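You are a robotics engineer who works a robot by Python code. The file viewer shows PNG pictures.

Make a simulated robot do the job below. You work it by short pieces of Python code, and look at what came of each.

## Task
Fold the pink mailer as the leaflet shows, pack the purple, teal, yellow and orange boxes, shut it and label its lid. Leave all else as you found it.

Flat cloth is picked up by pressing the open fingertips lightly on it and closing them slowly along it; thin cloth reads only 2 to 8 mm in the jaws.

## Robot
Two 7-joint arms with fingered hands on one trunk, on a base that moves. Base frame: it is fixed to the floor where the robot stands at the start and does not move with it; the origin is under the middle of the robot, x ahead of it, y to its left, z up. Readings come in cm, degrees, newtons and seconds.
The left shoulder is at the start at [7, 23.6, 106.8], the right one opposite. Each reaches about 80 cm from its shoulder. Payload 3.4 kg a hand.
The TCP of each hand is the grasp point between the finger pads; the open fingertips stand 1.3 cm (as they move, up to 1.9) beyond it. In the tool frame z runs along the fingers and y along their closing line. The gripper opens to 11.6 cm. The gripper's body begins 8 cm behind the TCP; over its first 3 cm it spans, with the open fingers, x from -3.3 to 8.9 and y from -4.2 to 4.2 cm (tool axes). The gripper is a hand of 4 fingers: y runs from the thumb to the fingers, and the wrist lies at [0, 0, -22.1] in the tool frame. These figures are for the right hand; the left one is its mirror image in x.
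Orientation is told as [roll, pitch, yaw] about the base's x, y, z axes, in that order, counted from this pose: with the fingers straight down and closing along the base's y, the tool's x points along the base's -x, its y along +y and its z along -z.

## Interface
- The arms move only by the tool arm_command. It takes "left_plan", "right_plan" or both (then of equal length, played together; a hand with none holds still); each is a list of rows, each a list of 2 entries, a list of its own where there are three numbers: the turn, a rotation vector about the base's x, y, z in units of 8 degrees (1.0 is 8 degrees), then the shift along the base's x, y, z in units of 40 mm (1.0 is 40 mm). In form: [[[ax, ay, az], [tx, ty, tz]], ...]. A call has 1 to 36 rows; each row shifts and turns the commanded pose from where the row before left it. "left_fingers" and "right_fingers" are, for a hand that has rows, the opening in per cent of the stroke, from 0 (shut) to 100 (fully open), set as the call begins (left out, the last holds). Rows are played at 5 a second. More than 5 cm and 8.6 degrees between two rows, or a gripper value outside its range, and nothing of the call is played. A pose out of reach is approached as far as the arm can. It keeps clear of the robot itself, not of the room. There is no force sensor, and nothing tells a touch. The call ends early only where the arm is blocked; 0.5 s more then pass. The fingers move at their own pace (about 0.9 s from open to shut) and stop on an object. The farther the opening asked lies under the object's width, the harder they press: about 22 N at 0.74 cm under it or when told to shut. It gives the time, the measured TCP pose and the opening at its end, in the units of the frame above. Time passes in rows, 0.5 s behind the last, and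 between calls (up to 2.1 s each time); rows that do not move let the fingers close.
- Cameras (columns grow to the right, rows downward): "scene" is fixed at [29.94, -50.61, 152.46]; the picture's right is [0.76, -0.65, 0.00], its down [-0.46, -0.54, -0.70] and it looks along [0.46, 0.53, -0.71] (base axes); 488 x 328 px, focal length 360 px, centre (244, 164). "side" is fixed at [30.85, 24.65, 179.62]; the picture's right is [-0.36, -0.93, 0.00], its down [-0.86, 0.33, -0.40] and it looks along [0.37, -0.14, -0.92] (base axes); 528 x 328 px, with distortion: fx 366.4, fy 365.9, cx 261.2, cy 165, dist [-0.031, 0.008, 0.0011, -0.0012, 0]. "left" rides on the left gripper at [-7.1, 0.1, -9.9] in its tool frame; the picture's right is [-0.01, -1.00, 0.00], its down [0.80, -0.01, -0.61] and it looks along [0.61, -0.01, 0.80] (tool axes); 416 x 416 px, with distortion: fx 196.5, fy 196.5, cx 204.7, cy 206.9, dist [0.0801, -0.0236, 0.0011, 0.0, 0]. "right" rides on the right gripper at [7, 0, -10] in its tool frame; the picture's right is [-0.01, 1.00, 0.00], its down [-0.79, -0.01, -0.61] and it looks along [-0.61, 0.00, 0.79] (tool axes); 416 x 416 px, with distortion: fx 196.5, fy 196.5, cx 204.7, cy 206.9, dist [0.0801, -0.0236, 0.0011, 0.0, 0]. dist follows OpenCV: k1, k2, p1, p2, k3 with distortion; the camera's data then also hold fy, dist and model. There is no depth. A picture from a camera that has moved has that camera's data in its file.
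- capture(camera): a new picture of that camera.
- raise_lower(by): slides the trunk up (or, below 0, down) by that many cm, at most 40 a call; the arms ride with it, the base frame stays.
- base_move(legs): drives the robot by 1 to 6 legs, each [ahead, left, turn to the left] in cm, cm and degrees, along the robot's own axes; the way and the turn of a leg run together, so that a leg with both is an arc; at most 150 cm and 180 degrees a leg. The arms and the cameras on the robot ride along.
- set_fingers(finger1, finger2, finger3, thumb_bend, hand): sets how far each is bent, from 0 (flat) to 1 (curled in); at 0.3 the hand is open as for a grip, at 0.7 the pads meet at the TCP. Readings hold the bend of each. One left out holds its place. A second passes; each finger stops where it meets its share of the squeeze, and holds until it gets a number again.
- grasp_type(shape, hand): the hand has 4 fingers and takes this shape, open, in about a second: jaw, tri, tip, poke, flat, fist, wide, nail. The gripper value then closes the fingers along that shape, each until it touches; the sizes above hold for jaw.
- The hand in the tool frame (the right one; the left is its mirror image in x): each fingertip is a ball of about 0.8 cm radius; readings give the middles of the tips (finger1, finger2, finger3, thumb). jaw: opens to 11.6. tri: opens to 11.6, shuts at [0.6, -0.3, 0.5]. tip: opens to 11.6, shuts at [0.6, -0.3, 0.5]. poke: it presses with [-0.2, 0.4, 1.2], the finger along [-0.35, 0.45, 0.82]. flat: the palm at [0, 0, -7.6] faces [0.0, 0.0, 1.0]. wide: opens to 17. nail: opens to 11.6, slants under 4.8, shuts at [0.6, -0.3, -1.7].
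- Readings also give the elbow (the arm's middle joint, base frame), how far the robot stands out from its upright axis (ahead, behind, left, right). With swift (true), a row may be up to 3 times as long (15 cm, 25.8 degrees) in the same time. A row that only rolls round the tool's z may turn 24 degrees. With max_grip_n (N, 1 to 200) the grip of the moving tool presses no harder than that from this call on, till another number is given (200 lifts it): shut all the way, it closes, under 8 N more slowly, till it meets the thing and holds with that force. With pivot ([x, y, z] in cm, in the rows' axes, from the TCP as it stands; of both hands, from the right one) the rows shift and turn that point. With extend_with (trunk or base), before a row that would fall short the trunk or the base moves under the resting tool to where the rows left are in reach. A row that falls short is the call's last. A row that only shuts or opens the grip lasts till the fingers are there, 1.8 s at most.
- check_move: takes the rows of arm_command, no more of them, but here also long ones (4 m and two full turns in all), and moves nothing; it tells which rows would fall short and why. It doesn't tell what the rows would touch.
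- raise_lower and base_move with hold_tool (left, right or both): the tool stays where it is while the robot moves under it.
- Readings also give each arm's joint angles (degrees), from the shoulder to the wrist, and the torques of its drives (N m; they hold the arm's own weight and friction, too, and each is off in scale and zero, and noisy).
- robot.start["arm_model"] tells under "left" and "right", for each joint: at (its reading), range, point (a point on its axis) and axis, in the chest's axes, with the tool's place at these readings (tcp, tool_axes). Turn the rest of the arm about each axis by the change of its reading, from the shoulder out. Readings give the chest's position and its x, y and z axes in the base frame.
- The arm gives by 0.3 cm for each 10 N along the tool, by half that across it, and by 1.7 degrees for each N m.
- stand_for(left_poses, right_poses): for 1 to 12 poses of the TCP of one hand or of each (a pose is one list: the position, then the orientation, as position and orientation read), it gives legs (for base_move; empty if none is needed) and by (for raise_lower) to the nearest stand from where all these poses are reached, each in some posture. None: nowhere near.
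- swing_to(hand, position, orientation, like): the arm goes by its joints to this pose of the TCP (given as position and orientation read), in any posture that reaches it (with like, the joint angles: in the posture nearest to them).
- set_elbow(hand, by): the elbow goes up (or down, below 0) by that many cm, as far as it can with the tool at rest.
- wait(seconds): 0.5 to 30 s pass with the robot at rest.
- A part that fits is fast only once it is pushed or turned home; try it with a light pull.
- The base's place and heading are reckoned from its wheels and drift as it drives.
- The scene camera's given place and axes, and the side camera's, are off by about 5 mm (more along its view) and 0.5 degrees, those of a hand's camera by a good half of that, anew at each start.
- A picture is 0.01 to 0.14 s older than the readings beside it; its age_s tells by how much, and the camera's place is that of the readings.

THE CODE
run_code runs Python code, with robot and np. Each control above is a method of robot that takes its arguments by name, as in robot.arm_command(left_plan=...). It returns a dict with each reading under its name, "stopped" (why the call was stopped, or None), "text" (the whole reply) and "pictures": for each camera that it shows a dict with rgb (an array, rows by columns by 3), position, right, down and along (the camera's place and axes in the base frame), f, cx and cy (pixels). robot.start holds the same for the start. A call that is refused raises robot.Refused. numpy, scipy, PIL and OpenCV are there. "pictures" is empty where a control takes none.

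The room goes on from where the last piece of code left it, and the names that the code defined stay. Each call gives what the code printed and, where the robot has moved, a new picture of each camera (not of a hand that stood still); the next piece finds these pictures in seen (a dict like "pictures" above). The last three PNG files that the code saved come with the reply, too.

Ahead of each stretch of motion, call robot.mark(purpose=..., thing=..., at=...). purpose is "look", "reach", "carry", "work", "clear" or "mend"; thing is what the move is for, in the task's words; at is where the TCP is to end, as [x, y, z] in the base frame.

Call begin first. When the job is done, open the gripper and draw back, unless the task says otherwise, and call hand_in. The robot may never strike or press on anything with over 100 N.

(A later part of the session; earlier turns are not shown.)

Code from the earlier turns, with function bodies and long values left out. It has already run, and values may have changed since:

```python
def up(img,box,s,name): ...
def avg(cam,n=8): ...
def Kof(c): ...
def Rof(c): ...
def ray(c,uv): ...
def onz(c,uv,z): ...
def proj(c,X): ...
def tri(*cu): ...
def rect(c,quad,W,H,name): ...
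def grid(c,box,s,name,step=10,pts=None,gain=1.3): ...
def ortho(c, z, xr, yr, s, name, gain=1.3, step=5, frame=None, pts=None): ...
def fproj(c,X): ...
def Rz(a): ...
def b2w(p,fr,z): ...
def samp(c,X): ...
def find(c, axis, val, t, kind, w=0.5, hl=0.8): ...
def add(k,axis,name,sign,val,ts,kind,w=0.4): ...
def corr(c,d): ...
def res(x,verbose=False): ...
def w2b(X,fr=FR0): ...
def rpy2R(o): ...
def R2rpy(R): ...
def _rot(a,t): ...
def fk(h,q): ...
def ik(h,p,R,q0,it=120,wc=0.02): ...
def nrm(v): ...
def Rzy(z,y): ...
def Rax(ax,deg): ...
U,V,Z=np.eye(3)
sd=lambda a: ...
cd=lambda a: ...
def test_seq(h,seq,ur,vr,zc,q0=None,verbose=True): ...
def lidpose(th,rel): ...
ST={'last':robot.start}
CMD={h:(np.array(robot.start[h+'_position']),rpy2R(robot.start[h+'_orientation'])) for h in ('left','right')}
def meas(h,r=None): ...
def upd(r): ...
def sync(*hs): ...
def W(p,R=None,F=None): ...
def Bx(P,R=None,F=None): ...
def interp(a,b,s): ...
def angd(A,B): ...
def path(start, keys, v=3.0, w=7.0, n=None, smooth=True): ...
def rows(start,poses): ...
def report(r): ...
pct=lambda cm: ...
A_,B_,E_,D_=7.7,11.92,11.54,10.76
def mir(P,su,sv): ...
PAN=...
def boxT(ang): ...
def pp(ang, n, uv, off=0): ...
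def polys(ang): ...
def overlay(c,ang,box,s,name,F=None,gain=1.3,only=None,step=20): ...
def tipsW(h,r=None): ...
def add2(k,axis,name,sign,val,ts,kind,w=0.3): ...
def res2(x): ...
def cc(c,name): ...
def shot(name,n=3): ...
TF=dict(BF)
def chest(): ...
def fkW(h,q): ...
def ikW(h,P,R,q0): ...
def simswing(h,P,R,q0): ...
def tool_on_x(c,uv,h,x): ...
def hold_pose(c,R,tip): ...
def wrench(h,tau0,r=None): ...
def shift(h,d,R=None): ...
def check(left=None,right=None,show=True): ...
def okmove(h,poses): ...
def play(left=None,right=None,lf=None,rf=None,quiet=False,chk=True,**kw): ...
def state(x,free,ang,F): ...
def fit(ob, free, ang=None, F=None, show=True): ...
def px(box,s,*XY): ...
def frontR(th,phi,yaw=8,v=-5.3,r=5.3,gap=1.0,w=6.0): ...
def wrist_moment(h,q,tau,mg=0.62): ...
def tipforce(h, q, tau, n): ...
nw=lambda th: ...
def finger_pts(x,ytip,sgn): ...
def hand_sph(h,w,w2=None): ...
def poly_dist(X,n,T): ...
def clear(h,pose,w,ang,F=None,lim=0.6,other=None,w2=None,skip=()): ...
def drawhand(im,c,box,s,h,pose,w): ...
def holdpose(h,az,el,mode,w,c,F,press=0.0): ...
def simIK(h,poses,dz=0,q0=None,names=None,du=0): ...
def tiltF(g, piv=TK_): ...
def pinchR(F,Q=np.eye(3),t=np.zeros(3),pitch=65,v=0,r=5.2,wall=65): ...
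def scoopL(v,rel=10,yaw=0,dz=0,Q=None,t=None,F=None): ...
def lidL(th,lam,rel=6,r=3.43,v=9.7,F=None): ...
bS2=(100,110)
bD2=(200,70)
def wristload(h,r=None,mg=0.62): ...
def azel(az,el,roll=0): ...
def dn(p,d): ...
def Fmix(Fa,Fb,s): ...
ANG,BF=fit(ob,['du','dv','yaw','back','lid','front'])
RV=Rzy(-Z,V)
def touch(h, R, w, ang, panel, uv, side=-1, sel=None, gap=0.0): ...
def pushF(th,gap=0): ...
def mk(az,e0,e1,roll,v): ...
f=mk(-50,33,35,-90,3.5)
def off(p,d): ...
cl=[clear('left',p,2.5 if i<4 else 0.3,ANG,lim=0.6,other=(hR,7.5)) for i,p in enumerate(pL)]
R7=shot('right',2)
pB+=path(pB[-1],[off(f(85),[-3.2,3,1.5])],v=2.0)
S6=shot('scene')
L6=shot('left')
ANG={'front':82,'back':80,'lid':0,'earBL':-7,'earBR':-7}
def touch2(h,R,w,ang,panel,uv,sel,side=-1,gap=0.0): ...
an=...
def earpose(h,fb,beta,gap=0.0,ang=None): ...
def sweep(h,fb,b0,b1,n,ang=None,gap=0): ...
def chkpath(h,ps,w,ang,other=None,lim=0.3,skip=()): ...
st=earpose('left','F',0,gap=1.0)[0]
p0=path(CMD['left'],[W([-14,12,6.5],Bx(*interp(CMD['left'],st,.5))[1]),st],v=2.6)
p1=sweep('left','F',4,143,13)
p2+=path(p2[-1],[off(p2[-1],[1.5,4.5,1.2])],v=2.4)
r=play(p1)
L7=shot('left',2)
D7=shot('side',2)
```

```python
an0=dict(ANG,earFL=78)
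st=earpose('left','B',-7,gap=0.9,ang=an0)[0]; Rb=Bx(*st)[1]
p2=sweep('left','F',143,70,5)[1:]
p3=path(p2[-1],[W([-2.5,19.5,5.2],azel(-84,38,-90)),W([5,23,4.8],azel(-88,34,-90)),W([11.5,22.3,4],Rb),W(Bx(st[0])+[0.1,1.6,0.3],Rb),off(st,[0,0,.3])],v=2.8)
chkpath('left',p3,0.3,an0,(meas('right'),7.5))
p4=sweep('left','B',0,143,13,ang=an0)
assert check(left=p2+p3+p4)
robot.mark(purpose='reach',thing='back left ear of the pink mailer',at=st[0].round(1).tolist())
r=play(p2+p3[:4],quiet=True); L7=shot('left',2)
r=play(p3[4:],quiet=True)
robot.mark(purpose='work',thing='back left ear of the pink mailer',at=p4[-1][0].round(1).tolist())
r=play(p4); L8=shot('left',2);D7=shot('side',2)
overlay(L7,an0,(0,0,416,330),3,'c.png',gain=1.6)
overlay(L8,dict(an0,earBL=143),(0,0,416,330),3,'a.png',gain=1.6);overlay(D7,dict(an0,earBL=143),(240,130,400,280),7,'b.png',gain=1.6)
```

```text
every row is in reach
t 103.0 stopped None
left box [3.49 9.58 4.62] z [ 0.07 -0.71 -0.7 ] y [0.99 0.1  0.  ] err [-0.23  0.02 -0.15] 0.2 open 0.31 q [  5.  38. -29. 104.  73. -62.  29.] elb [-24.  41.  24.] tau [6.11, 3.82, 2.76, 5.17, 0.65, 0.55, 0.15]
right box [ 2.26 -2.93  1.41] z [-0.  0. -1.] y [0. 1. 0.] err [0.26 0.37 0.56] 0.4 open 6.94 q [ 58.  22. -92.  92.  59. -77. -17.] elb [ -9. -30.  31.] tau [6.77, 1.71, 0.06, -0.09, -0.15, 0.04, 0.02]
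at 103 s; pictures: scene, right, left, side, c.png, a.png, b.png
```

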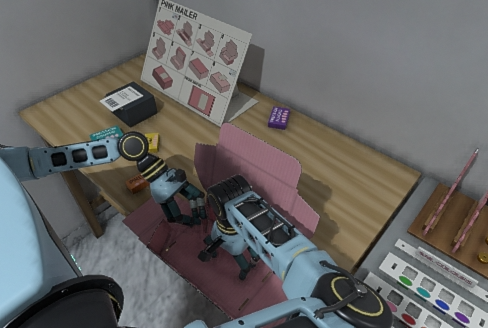

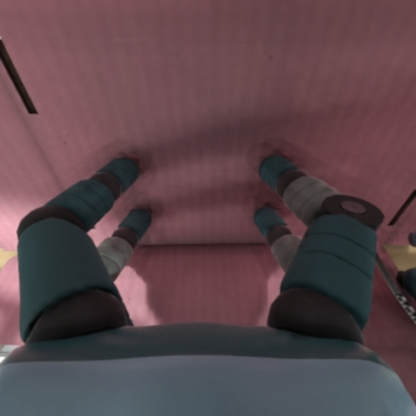

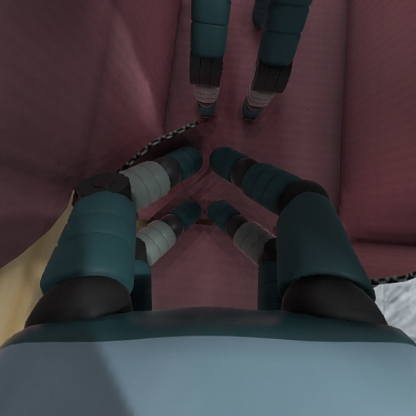

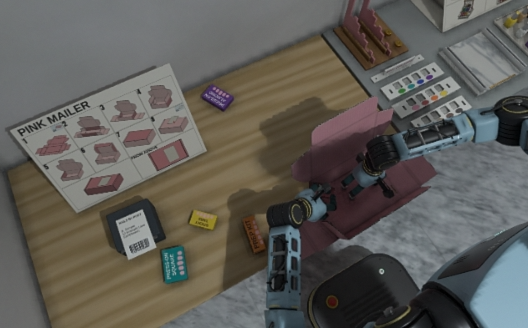

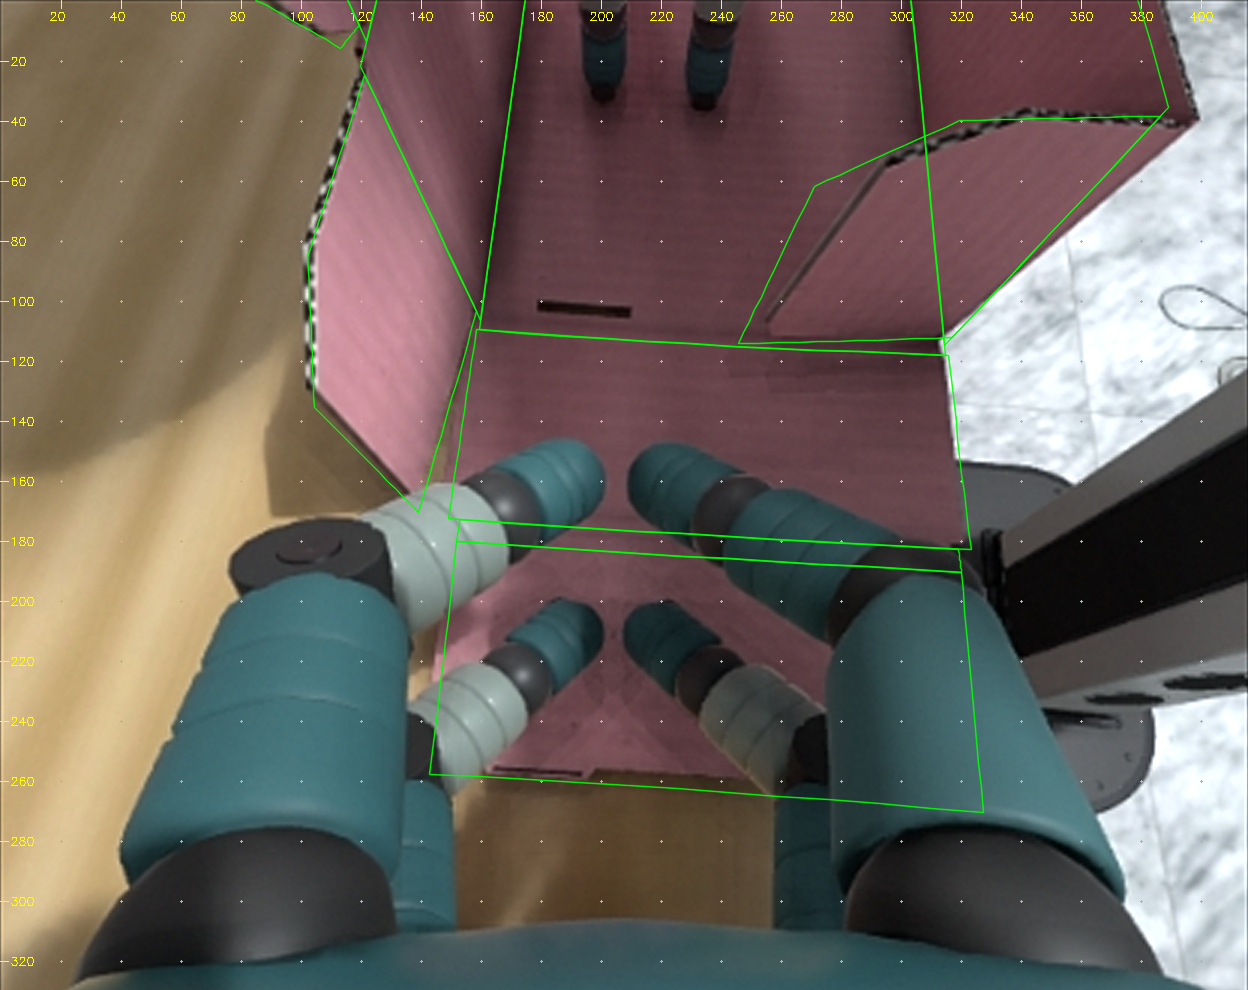

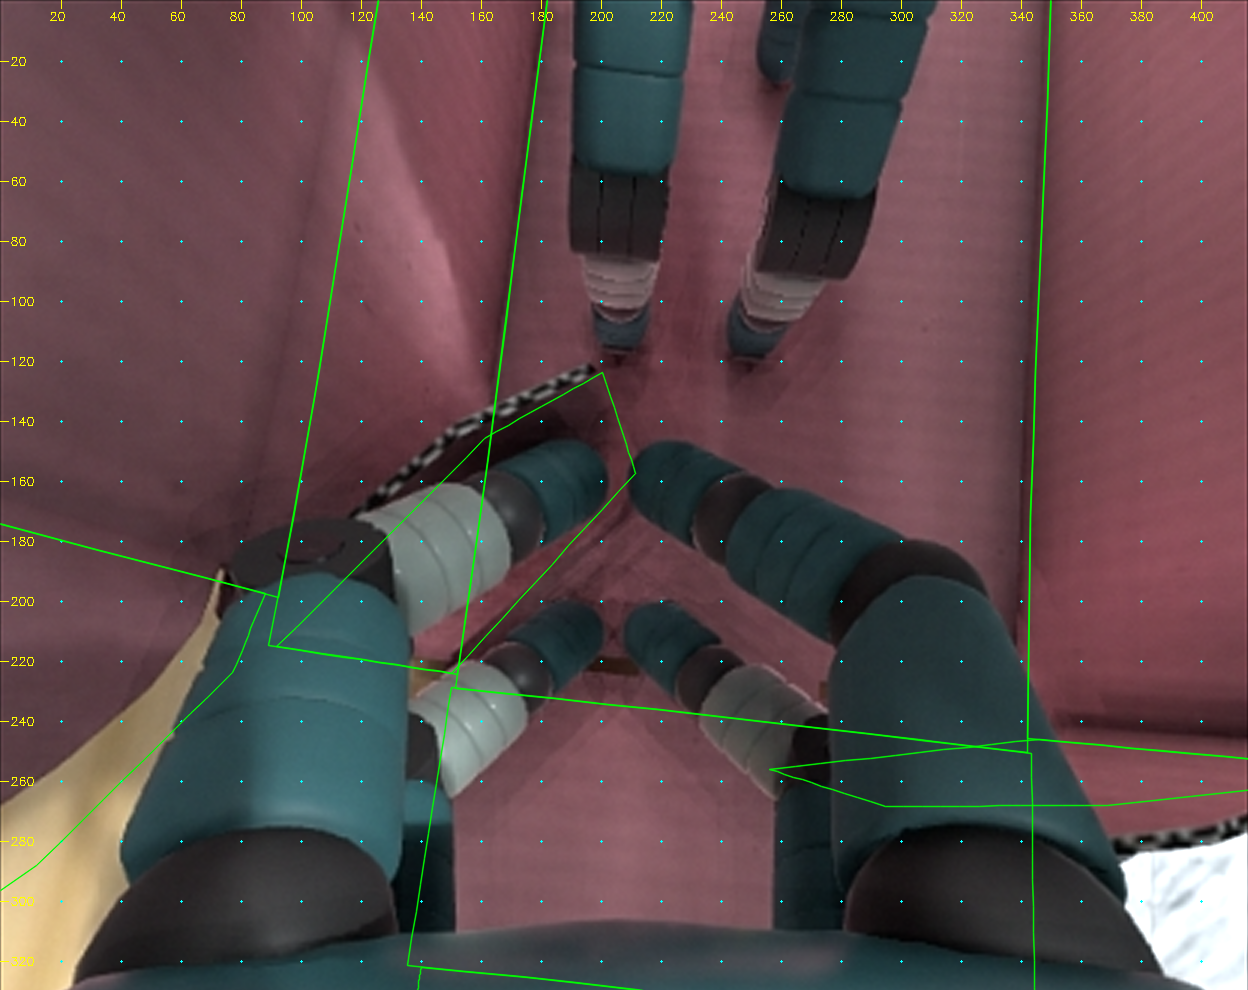

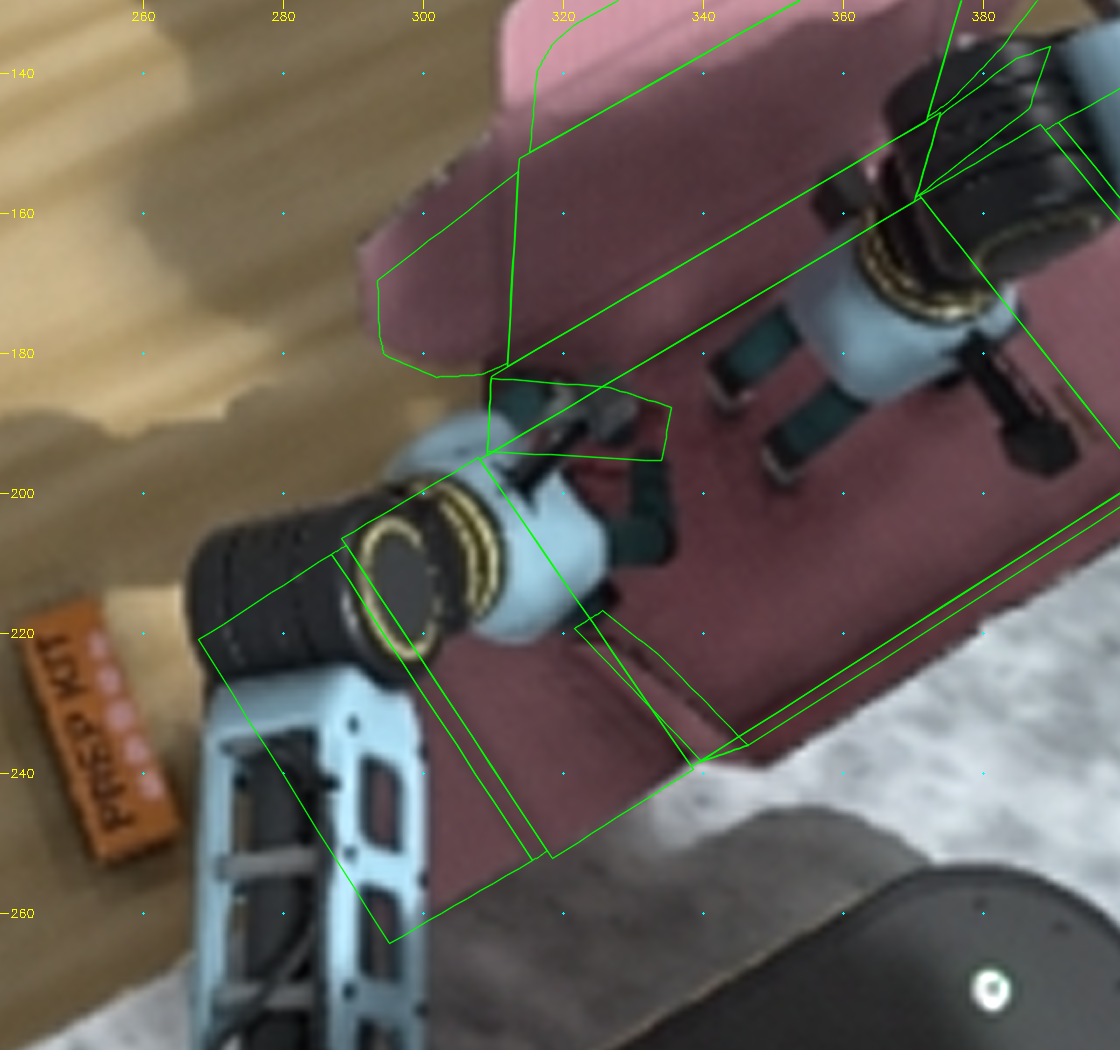

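```python
import inspect
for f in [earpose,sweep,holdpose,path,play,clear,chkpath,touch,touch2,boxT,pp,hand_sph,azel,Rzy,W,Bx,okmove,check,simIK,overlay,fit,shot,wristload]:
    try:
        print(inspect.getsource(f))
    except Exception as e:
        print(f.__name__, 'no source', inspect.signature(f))
print(PAN)
print(ANG,BF,TF)
```

```text
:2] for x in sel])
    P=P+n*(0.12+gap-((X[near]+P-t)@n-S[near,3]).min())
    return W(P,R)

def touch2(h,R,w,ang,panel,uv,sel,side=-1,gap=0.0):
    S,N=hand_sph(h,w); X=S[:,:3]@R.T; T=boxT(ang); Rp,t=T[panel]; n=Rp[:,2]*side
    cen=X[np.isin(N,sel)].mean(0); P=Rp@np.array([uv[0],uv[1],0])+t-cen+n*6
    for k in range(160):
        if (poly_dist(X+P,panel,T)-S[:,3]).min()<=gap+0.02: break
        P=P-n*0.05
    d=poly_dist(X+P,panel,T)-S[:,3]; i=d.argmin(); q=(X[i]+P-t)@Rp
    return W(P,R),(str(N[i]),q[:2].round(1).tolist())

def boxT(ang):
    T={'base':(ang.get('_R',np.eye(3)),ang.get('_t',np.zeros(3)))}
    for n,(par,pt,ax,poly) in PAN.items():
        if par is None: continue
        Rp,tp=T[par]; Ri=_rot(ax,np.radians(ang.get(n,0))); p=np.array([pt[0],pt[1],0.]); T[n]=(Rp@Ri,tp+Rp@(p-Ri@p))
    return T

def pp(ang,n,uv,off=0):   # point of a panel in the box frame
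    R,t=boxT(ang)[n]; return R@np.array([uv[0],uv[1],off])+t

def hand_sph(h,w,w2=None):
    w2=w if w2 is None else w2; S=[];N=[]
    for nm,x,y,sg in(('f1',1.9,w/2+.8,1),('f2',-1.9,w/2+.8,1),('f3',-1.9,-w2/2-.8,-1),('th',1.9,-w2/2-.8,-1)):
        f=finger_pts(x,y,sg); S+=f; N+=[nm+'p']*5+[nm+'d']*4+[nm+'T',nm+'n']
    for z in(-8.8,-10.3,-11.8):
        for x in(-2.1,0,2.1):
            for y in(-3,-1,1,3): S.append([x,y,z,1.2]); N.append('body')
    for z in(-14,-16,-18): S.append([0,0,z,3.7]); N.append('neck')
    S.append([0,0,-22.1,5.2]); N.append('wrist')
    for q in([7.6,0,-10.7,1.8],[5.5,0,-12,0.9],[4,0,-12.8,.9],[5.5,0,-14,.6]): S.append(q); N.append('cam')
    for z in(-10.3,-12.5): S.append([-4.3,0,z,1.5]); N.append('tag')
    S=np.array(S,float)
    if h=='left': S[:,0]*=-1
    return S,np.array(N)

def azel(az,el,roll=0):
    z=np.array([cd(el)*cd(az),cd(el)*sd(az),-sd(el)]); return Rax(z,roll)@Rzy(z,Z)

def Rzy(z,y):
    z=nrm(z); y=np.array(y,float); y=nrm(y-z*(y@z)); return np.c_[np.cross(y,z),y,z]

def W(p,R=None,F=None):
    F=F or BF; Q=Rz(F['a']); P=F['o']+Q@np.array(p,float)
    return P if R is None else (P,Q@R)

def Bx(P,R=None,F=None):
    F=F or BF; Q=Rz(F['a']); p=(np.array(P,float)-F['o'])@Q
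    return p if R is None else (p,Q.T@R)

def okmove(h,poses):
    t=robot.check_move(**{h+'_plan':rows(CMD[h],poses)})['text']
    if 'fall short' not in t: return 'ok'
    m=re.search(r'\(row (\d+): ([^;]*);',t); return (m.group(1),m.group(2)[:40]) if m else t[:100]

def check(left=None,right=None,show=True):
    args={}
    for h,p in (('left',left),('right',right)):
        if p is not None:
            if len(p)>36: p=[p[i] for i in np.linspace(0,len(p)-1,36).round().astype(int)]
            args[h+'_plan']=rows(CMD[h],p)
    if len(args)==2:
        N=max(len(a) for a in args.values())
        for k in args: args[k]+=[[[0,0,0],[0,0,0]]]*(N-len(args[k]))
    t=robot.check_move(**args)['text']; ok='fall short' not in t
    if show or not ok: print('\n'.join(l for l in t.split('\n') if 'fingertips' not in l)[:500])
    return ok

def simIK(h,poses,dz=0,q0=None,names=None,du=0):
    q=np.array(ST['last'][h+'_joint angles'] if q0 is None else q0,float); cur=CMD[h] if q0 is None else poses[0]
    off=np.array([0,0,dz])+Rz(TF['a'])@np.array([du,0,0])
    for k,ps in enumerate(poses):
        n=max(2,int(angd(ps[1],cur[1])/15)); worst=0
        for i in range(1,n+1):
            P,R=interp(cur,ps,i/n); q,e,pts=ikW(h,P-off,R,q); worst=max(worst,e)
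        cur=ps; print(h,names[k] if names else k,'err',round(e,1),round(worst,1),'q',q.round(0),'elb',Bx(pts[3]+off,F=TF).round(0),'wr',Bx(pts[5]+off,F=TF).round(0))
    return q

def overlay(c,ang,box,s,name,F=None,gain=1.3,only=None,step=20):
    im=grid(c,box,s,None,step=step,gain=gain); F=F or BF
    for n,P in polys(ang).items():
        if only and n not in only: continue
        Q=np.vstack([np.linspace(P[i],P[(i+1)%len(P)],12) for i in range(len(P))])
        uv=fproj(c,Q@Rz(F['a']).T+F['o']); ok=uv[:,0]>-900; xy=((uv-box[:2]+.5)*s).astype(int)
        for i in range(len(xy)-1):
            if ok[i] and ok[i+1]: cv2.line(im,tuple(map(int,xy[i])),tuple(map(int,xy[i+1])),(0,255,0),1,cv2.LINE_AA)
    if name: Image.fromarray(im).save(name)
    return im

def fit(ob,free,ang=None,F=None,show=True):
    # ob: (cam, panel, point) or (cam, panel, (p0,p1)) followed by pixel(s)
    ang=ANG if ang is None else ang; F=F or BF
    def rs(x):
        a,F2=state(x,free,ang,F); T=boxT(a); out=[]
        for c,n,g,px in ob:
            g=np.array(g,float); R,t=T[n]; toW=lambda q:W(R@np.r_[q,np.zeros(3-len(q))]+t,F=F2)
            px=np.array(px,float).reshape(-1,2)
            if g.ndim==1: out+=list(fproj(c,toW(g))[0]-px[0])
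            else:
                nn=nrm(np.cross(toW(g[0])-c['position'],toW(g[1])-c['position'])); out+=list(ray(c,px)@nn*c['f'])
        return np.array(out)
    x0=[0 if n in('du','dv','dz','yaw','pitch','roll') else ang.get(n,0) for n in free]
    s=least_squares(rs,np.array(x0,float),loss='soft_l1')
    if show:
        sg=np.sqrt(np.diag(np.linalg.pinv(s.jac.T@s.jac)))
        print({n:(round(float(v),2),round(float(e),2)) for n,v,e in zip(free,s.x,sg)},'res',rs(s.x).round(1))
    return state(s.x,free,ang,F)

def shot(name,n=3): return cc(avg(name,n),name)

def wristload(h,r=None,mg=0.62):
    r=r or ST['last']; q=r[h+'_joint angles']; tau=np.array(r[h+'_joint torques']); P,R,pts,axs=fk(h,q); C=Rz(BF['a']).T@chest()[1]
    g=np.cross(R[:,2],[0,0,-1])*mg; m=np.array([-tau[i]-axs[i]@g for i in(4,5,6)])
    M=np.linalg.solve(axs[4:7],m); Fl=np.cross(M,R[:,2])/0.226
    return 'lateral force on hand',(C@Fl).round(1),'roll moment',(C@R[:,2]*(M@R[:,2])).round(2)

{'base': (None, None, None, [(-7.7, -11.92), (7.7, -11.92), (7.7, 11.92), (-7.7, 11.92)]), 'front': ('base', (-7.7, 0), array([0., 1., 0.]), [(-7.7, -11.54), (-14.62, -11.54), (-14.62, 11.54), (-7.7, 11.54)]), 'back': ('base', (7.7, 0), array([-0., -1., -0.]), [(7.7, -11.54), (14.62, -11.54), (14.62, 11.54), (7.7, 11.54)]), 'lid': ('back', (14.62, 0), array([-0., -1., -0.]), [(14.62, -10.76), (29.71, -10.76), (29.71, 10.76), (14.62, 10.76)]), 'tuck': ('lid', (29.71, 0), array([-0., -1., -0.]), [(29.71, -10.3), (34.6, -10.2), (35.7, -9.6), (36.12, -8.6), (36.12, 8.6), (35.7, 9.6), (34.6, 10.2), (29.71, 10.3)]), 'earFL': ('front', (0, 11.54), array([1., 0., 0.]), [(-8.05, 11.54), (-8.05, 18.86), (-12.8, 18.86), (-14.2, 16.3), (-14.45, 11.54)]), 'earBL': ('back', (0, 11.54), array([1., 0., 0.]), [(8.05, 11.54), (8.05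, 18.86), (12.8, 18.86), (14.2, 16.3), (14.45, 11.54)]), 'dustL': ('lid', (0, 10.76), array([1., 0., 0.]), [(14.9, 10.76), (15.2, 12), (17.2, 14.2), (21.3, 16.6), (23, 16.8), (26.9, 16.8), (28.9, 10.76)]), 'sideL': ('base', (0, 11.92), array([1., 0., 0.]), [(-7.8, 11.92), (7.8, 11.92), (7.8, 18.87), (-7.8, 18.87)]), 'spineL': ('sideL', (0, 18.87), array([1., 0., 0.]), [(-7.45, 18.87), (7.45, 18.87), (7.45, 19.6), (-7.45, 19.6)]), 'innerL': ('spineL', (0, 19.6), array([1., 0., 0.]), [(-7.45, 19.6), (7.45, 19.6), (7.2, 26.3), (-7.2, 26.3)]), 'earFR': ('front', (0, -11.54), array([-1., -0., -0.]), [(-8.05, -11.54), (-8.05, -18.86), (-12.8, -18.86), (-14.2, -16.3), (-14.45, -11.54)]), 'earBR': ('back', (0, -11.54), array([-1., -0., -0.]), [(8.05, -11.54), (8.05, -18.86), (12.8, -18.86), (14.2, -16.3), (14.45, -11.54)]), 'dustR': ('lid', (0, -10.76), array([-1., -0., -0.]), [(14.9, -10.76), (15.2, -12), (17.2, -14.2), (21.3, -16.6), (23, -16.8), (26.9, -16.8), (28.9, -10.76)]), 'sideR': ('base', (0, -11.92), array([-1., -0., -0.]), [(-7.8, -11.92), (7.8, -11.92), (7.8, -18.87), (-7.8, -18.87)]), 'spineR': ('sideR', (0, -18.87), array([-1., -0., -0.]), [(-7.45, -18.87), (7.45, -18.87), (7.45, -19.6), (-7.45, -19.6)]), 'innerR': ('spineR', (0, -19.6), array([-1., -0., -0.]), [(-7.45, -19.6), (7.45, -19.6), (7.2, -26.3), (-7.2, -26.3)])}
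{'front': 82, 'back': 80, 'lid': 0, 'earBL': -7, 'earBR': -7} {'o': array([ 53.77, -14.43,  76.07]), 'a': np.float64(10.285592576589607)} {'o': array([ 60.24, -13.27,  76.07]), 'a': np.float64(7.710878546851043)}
at 103 s; pictures: none, as the robot has not moved
```

```python
cs=shot('scene'); cD=shot('side'); 
a=dict(ANG,earFL=77,front=79,earBL=143)
overlay(cs,a,bS2,4,'s.png'); overlay(cD,a,bD2,4,'d.png')
cl=shot('left'); overlay(cl,a,(0,0,416,416),2,'l.png')
print(an0); print(Bx(*CMD['left'])[0],Bx(*CMD['right'])[0]); print(ST['last']['text'])
```

```text
Traceback (most recent call last):
  File "code64", line 4, in <module>
    overlay(cs,a,bS2,4,'s.png'); overlay(cD,a,bD2,4,'d.png')
    ~~~~~~~^^^^^^^^^^^^^^^^^^^^
  File "code10", line 98, in overlay
    im=grid(c,box,s,None,step=step,gain=gain); F=F or BF
  File "code3", line 3, in grid
    x0,y0,x1,y1=box
    ^^^^^^^^^^^
ValueError: not enough values to unpack (expected 4, got 2)
at 103 s; pictures: none, as the robot has not moved
```

```python
print(bS2,bD2)
cropS=(100,110,365,328); cropD=(200,70,460,300)
overlay(cs,a,cropS,4,'s.png'); overlay(cD,a,cropD,4,'d.png')
cl=shot('left'); overlay(cl,a,(0,0,416,416),2,'l.png')
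print(an0); print(Bx(*CMD['left'])[0],Bx(*CMD['right'])[0]); print(ST['last']['text'])
```

```text
(100, 110) (200, 70)
{'front': 82, 'back': 80, 'lid': 0, 'earBL': -7, 'earBR': -7, 'earFL': 78}
[3.72 9.56 4.77] [ 2.   -3.3   0.85]
clock: 103.0
left_position: [55.49, -4.38, 80.69]
left_orientation: [0.0, -45.3, -73.8]
left_opening: 0.31
left_shape: jaw
left_bend: [0.69, 0.68, 0.69, 0.69]
left_fingertips: [[-1.94, 0.87, 0.48], [1.94, 0.94, 0.52], [1.89, -1.01, 0.47], [-1.94, -0.96, 0.52]]
left_joint angles: [4.8, 37.5, -29.4, 103.8, 73.1, -61.7, 29.0]
left_joint torques: [6.11, 3.82, 2.76, 5.17, 0.65, 0.55, 0.15]
left_elbow: [22.67, 21.18, 99.68]
right_position: [56.52, -16.91, 77.48]
right_orientation: [0.2, 0.1, 10.0]
right_opening: 6.94
right_shape: jaw
right_bend: [0.47, 0.45, 0.46, 0.46]
right_fingertips: [[1.91, 4.24, 0.37], [-1.87, 4.39, 0.37], [-1.83, -4.26, 0.36], [1.88, -4.43, 0.42]]
right_joint angles: [57.9, 21.8, -92.5, 92.2, 59.1, -77.4, -17.4]
right_joint torques: [6.77, 1.71, 0.06, -0.09, -0.15, 0.04, 0.02]
right_elbow: [50.13, -46.0, 107.53]
left joints allow a turn about the tool's z of: [200.0, -160.0]
trunk travel left (down, up): [-72.5, 21.5]
robot x, y, heading: [16.78, -19.0, 8.2]
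stands out: [45.2, 26.3, 46.9, 37.1]
chest position: [17.02, -18.94, 121.79]
chest axes: [[0.9901, 0.1405, -0.0003], [-0.1405, 0.9901, -0.0009], [0.0002, 0.0009, 1.0]]
at 103 s; pictures: s.png, d.png, l.png
```

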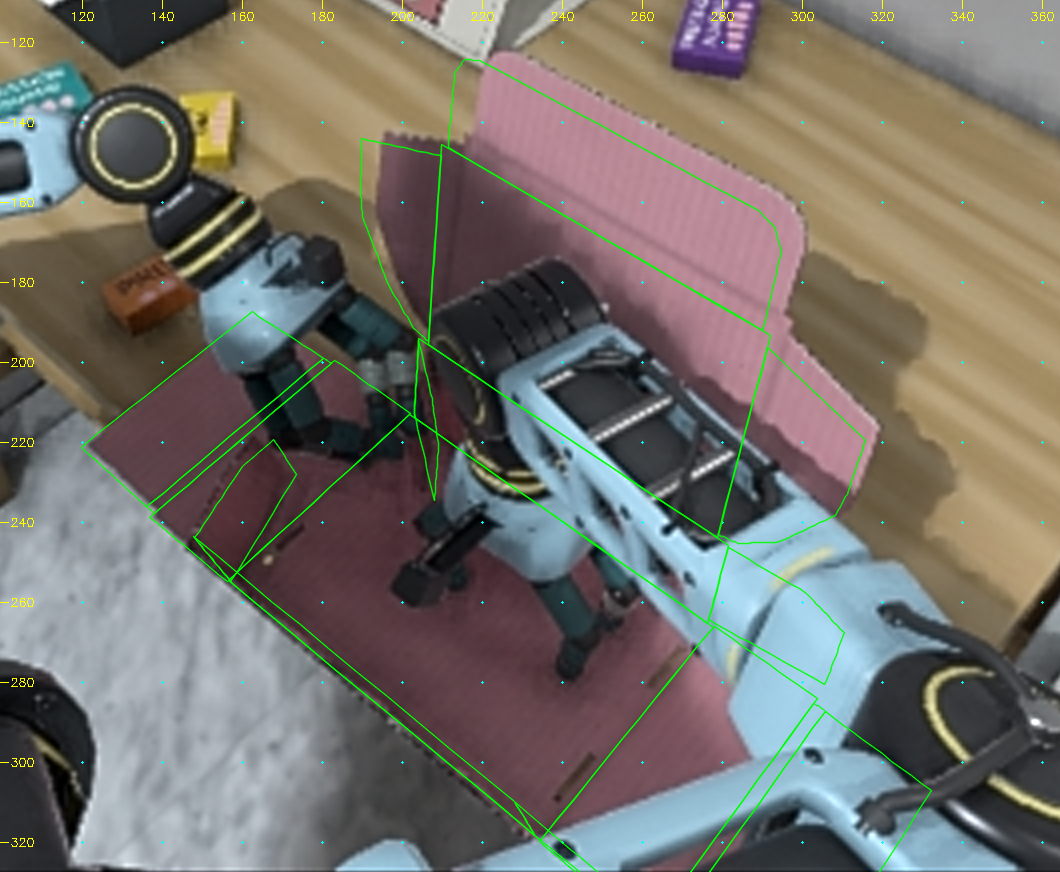

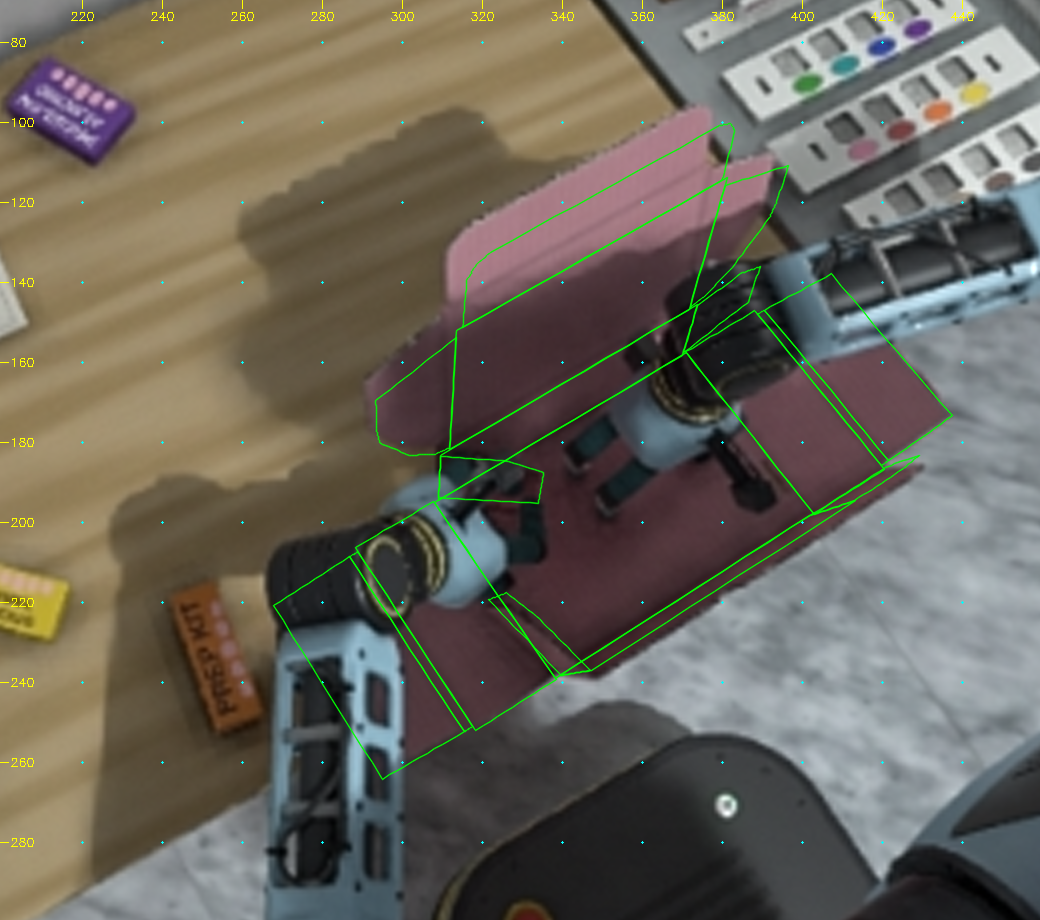

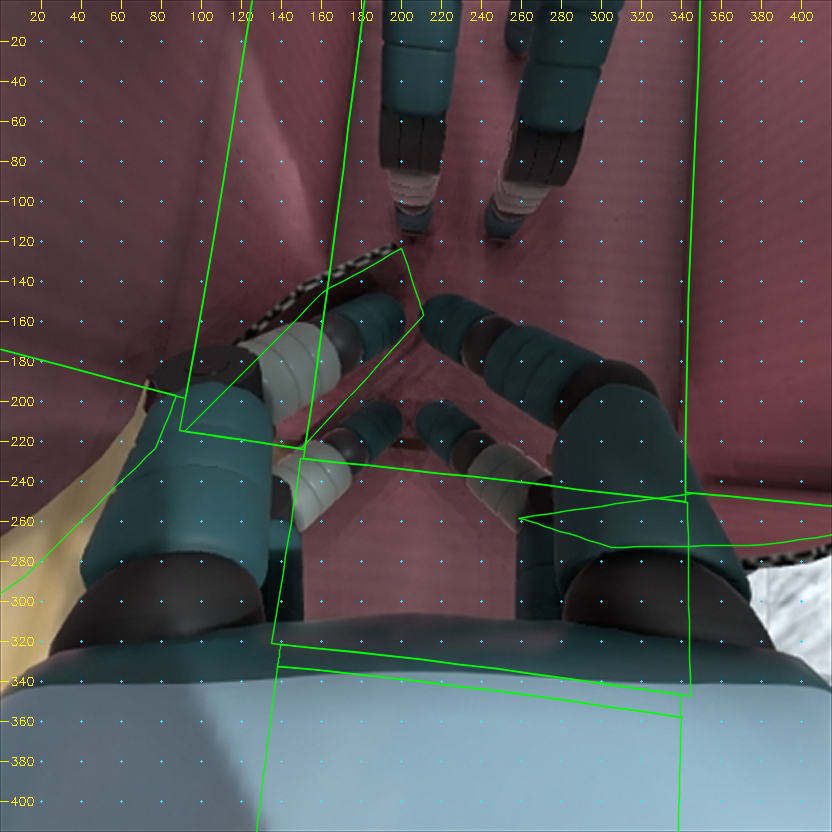

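```python
for h in ('right',):
    for j in robot.start['arm_model'][h]['joints'] if 'joints' in robot.start['arm_model'][h] else [robot.start['arm_model'][h]]: print(j)
for y in (1.0,3,5.4,6.6): print(y,np.round(finger_pts(1.9,y,1),1)[:,1:].tolist())
LV=Rzy(-Z,-V)
an1=dict(ANG,front=79,earFL=77,earBL=78)
rel=sweep('left','B',143,66,5,ang=an0)[1:]
for p in rel: print(Bx(p[0]))
pFR,_,_=earpose('right','F',0,gap=1.5,ang=an1); print(Bx(pFR[0]))
```

```text
{'at': [37.77, 73.78, -20.68, 131.25, -87.91, 111.98, 139.68], 'range': [[-66.0, 170.0], [-23.0, 147.0], [-147.0, 147.0], [2.0, 144.0], [-164.0, 164.0], [-115.0, 115.0], [-172.0, 172.0]], 'point': [[6.73, -16.8, 0.04], [6.73, -23.49, 0.05], [8.14, -31.38, -1.75], [14.14, -49.48, -5.07], [22.11, -44.49, -1.31], [34.46, -29.89, 6.44], [34.49, -29.89, 0.94]], 'axis': [[0.0, -1.0, 0.0011], [-0.7889, -0.0007, -0.6145], [0.1716, -0.9604, -0.2193], [-0.2734, -0.2603, 0.926], [0.5985, 0.7076, 0.3756], [-0.7625, 0.6469, -0.0038], [0.0038, -0.0014, -1.0]], 'slides': [False, False, False, False, False, False, False], 'tcp': [34.55, -29.92, -15.7], 'tool_axes': [[-1.0, -0.0002, -0.0038], [-0.0002, 1.0, -0.0014], [0.0038, -0.0014, -1.0]], '_ax': array([[ 0.  , -1.  ,  0.  ],
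       [-0.79, -0.  , -0.61],
       [ 0.17, -0.96, -0.22],
       [-0.27, -0.26,  0.93],
       [ 0.6 ,  0.71,  0.38],
       [-0.76,  0.65, -0.  ],
       [ 0.  , -0.  , -1.  ]]), '_pt': array([[  6.73, -16.8 ,   0.04],
       [  6.73, -23.49,   0.05],
       [  8.14, -31.38,  -1.75],
       [ 14.14, -49.48,  -5.07],
       [ 22.11, -44.49,  -1.31],
       [ 34.46, -29.89,   6.44],
       [ 34.49, -29.89,   0.94]]), '_rg': array([[ -66.,  170.],
       [ -23.,  147.],
       [-147.,  147.],
       [   2.,  144.],
       [-164.,  164.],
       [-115.,  115.],
       [-172.,  172.]]), '_R': array([[-1., -0.,  0.],
       [-0.,  1., -0.],
       [-0., -0., -1.]])}
1.0 [[2.6, -8.3, 1.0], [2.9, -7.2, 1.0], [3.3, -6.1, 1.0], [3.6, -5.0, 1.0], [3.9, -3.8, 1.0], [3.4, -3.0, 0.9], [2.8, -2.1, 0.9], [2.2, -1.2, 0.9], [1.6, -0.4, 0.8], [1.0, 0.5, 0.8], [1.1, 1.5, 0.1]]
3 [[2.6, -8.3, 1.0], [3.2, -7.3, 1.0], [3.8, -6.3, 1.0], [4.4, -5.3, 1.0], [5.0, -4.3, 1.0], [4.6, -3.4, 0.9], [4.2, -2.4, 0.9], [3.8, -1.4, 0.9], [3.4, -0.5, 0.8], [3.0, 0.5, 0.8], [3.3, 1.4, 0.1]]
5.4 [[2.6, -8.3, 1.0], [3.3, -7.4, 1.0], [4.1, -6.5, 1.0], [4.8, -5.6, 1.0], [5.6, -4.7, 1.0], [5.6, -3.7, 0.9], [5.5, -2.6, 0.9], [5.5, -1.6, 0.9], [5.4, -0.5, 0.8], [5.4, 0.5, 0.8], [6.0, 1.2, 0.1]]
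6.6 [[2.6, -8.3, 1.0], [3.3, -7.4, 1.0], [4.0, -6.5, 1.0], [4.7, -5.5, 1.0], [5.4, -4.6, 1.0], [5.7, -3.6, 0.9], [5.9, -2.6, 0.9], [6.1, -1.5, 0.9], [6.4, -0.5, 0.8], [6.6, 0.5, 0.8], [7.4, 1.1, 0.1]]
[ 3.29 11.42  4.84]
[ 3.51 13.12  4.79]
[ 4.17 14.56  4.67]
[ 5.27 16.09  4.46]
[-13.1  -17.02   3.02]
at 103 s; pictures: none, as the robot has not moved
```

```python
Lup=W((3.5,14.5,13.5),interp(rel[-1],W((0,0,0),LV),0.25)[1].copy()); Lup=(Lup[0],interp(rel[-1],W((0,0,0),LV),0.25)[1])
Lpre=W((2.0,3.3,4.5),LV); Lhold=W((2.0,3.3,0.85),LV)
pl1=rel+path(rel[-1],[Lup])
Rup=W((2.0,-3.3,5.0),RV)
pr1=[CMD['right']]*(len(pl1)-2)+path(CMD['right'],[Rup],n=2)
print(len(pl1)); chkpath('left',pl1[3:],0.3,an1,other=(CMD['right'],7.5))
Rm=(W((-3,-10,13)),interp(Rup,pFR,0.35)[1]); Rm2=(W((-12.5,-17,11)),interp(Rup,pFR,0.85)[1])
pr2=path(Rup,[(W((1.5,-4.5,10)),interp(Rup,pFR,0.08)[1]),Rm,Rm2,pFR])
pl2=path(Lup,[(W((2.2,6,13)),interp(Lup,Lpre,0.8)[1]),Lpre],n=len(pr2))
print(len(pr2),len(pl2))
for i,(a_,b_) in enumerate(zip(pl2,pr2)):
    print(i,Bx(a_[0]),Bx(b_[0]),clear('left',a_,7.5,an1,lim=1.0,other=(b_,0.3 if i>3 else 7)),clear('right',b_,0.3 if i>3 else 7,an1,lim=1.0))
print(okmove('left',pl1+pl2)); print(okmove('right',pr1[-2:]+pr2))
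ear1=sweep('right','F',0,143,12,ang=an1)
q=simIK('right',[Rup,Rm,Rm2,pFR,ear1[0],ear1[4],ear1[8],ear1[-1]],0)
q=simIK('left',[Lup,Lpre],0)
```

```text
8
19 19
0 [ 3.39 13.87 13.5 ] [ 1.76 -3.94  8.43] {'dustL': ('f2p', -0.3)} {}
1 [ 3.28 13.24 13.49] [ 1.38 -4.73 10.29] {'dustL': ('f2p', -0.1)} {}
2 [ 3.17 12.61 13.48] [ 0.74 -5.74 11.26] {'dustL': ('f2p', 0.0)} {}
3 [ 3.07 12.   13.47] [-0.15 -6.88 12.03] {'lid': ('f2d', 0.9), 'dustL': ('f2p', 0.3)} {}
4 [ 2.97 11.38 13.45] [-1.17 -8.07 12.59] {'lid': ('f2p', 0.5), 'dustL': ('f2p', 0.5)} {}
5 [ 2.88 10.78 13.43] [-2.22 -9.21 12.92] {'lid': ('f2p', 0.8), 'dustL': ('f2p', 0.9)} {}
6 [ 2.78 10.17 13.4 ] [ -3.19 -10.19  13.  ] {} {}
7 [ 2.69  9.58 13.36] [ -4.24 -11.15  12.97] {} {}
8 [ 2.61  8.98 13.32] [ -5.4  -12.15  12.91] {} {}
9 [ 2.52  8.39 13.27] [ -6.63 -13.14  12.8 ] {} {}
10 [ 2.44  7.81 13.22] [ -7.88 -14.1   12.64] {} {}
11 [ 2.36  7.23 13.16] [ -9.08 -14.99  12.44] {} {}
12 [ 2.29  6.65 13.09] [-10.19 -15.76  12.19] {} {}
13 [ 2.21  6.08 13.01] [-11.16 -16.37  11.88] {} {}
14 [ 2.14  5.51 12.52] [-11.92 -16.8   11.51] {} {}
15 [ 2.09  4.95 11.12] [-12.44 -16.99  11.09] {} {}
16 [2.06 4.39 9.11] [-12.74 -17.01   9.76] {} {}
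17 [2.03 3.85 6.8 ] [-12.98 -17.02   6.65] {} {}
18 [2.  3.3 4.5] [-13.1  -17.02   3.02] {} {}
('25', 'the arm would meet the other arm')
ok
right 0 err 0.0 0.0 q [ 64.  24. -94.  98.  64. -79. -15.] elb [-13. -32.  34.] wr [-4. -3. 27.]
right 1 err 0.0 0.0 q [ 56.  58. -78. 125.  79. -68.  11.] elb [-22. -45.  37.] wr [ -8. -18.  34.]
right 2 err 0.0 0.0 q [ 24.  99. -83. 140. 106.  -6.  12.] elb [-37. -51.  47.] wr [-24. -33.  26.]
right 3 err 0.0 0.0 q [  2.  84. -75. 125.  79.  13.  45.] elb [-36. -50.  40.] wr [-28. -33.  17.]
right 4 err 0.0 0.0 q [ -1.  84. -69. 125.  78.  10.  47.] elb [-36. -50.  40.] wr [-27. -33.  17.]
right 5 err 0.0 0.0 q [  73.   77. -130.  117.  -21.   13.  152.] elb [-29. -49.  42.] wr [-17. -33.  19.]
right 6 err 0.0 0.0 q [  89.   59. -141.  109.  -22.   21.  157.] elb [-21. -46.  43.] wr [ -9. -30.  20.]
right 7 err 0.0 0.0 q [  93.   47. -145.  108.  -15.   21.  154.] elb [-17. -42.  44.] wr [ -7. -25.  20.]
left 0 err 0.0 0.0 q [ 30.  55. -45. 107.  96. -72.  10.] elb [-27.  45.  32.] wr [-1. 29. 30.]
left 1 err 0.0 0.0 q [ 64.  21. -95.  96.  64. -79.  -9.] elb [-13.  31.  34.] wr [-5.  3. 27.]
at 103 s; pictures: scene, side
```

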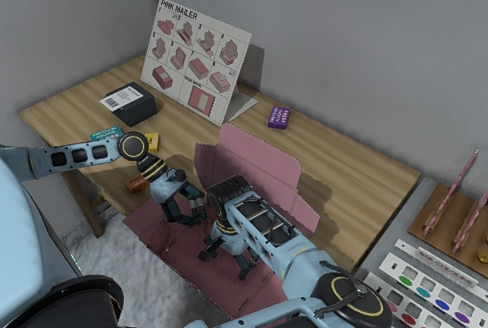

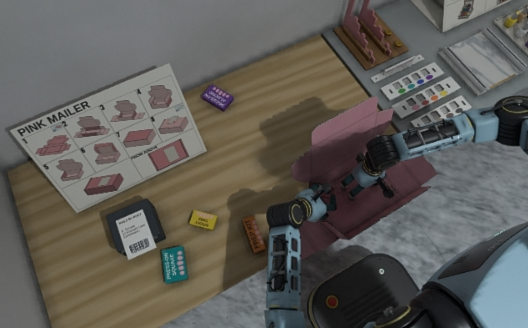

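```python
ear2=sweep('right','B',-7,143,12,ang=an1)
allp=pr1[-2:]+pr2+ear1
r=robot.check_move(right_plan=rows(CMD['right'],allp)); print(r.keys()); print(r['text'])
for p in ear1[::2]: print(Bx(p[0]))
for p in ear2[::2]: print(Bx(p[0]))
```

```text
dict_keys(['stopped', 'text', 'every row is in reach', 'right fingertips at the last pose, as now bent (base frame)', 'pictures'])
every row is in reach
right fingertips at the last pose, as now bent (base frame): [[55.5, -21.7, 81.8], [56.5, -24.2, 79.2], [48.1, -26.7, 79.2], [47.3, -24.1, 81.9]]
[-11.58 -17.02   3.31]
[ -8.85 -17.39   3.86]
[ -6.51 -16.7    4.32]
[ -4.66 -15.08   4.68]
[ -3.59 -13.2    4.89]
[ -3.43 -10.8    4.92]
[ 13.12 -17.23   3.03]
[  9.52 -18.02   3.68]
[  6.55 -17.03   4.22]
[  4.71 -15.46   4.56]
[  3.57 -13.31   4.78]
[  3.34 -10.88   4.83]
at 103 s; pictures: scene, side
```

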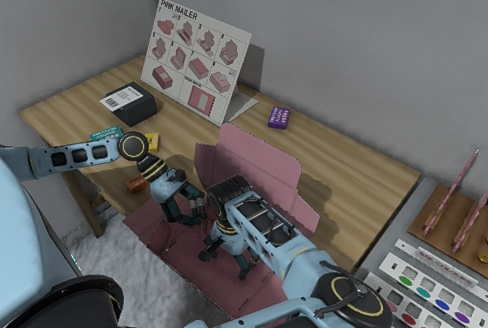

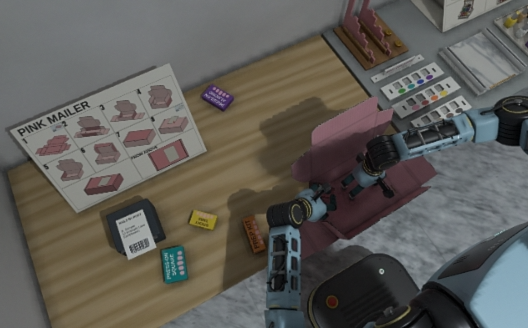

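```python
Lup=(W((1.2,14.5,13.5)),Lup[1])
pl1=rel+path(rel[-1],[(W((4.2,16.2,9)),interp(rel[-1],Lup,0.4)[1]),Lup])
pr1=[CMD['right']]*(len(pl1)-2)+path(CMD['right'],[Rup],n=2)
chkpath('left',pl1[3:],0.3,an1,other=(CMD['right'],7.5))
pl2=path(Lup,[(W((1.6,6,13)),interp(Lup,Lpre,0.8)[1]),Lpre],n=len(pr2))
chkpath('left',pl2,7.5,an1,lim=1.0)
robot.mark(purpose='clear',thing='pink mailer: back-left ear',at=list(Lup[0]))
r=play(left=pl1,right=pr1)
cs=shot('scene'); cD=shot('side')
overlay(cs,an1,cropS,4,'s.png'); overlay(cD,an1,cropD,4,'d.png')
cl=shot('left'); overlay(cl,an1,(0,0,416,416),2,'l.png')
```

```text
t 105.9 stopped None
left box [ 1.03 14.2  13.37] z [-0.14 -0.63 -0.76] y [ 0.92 -0.37  0.14] err [-0.17 -0.3  -0.13] 0.2 open 0.29 q [ 13.  48. -26. 113.  86. -81.  12.] elb [-22.  44.  28.] tau [6.22, 6.13, 4.05, 4.32, 0.61, 0.32, 0.14]
right box [ 2.15 -3.43  4.96] z [ 0.  0. -1.] y [0.01 1.   0.  ] err [ 0.15 -0.13 -0.04] 0.4 open 7.36 q [ 60.  24. -90.  98.  61. -82. -16.] elb [ -9. -31.  33.] tau [14.62, -0.34, 7.87, 2.15, 0.05, 0.04, -0.01]
at 106 s; pictures: scene, right, left, side, s.png, d.png, l.png
```

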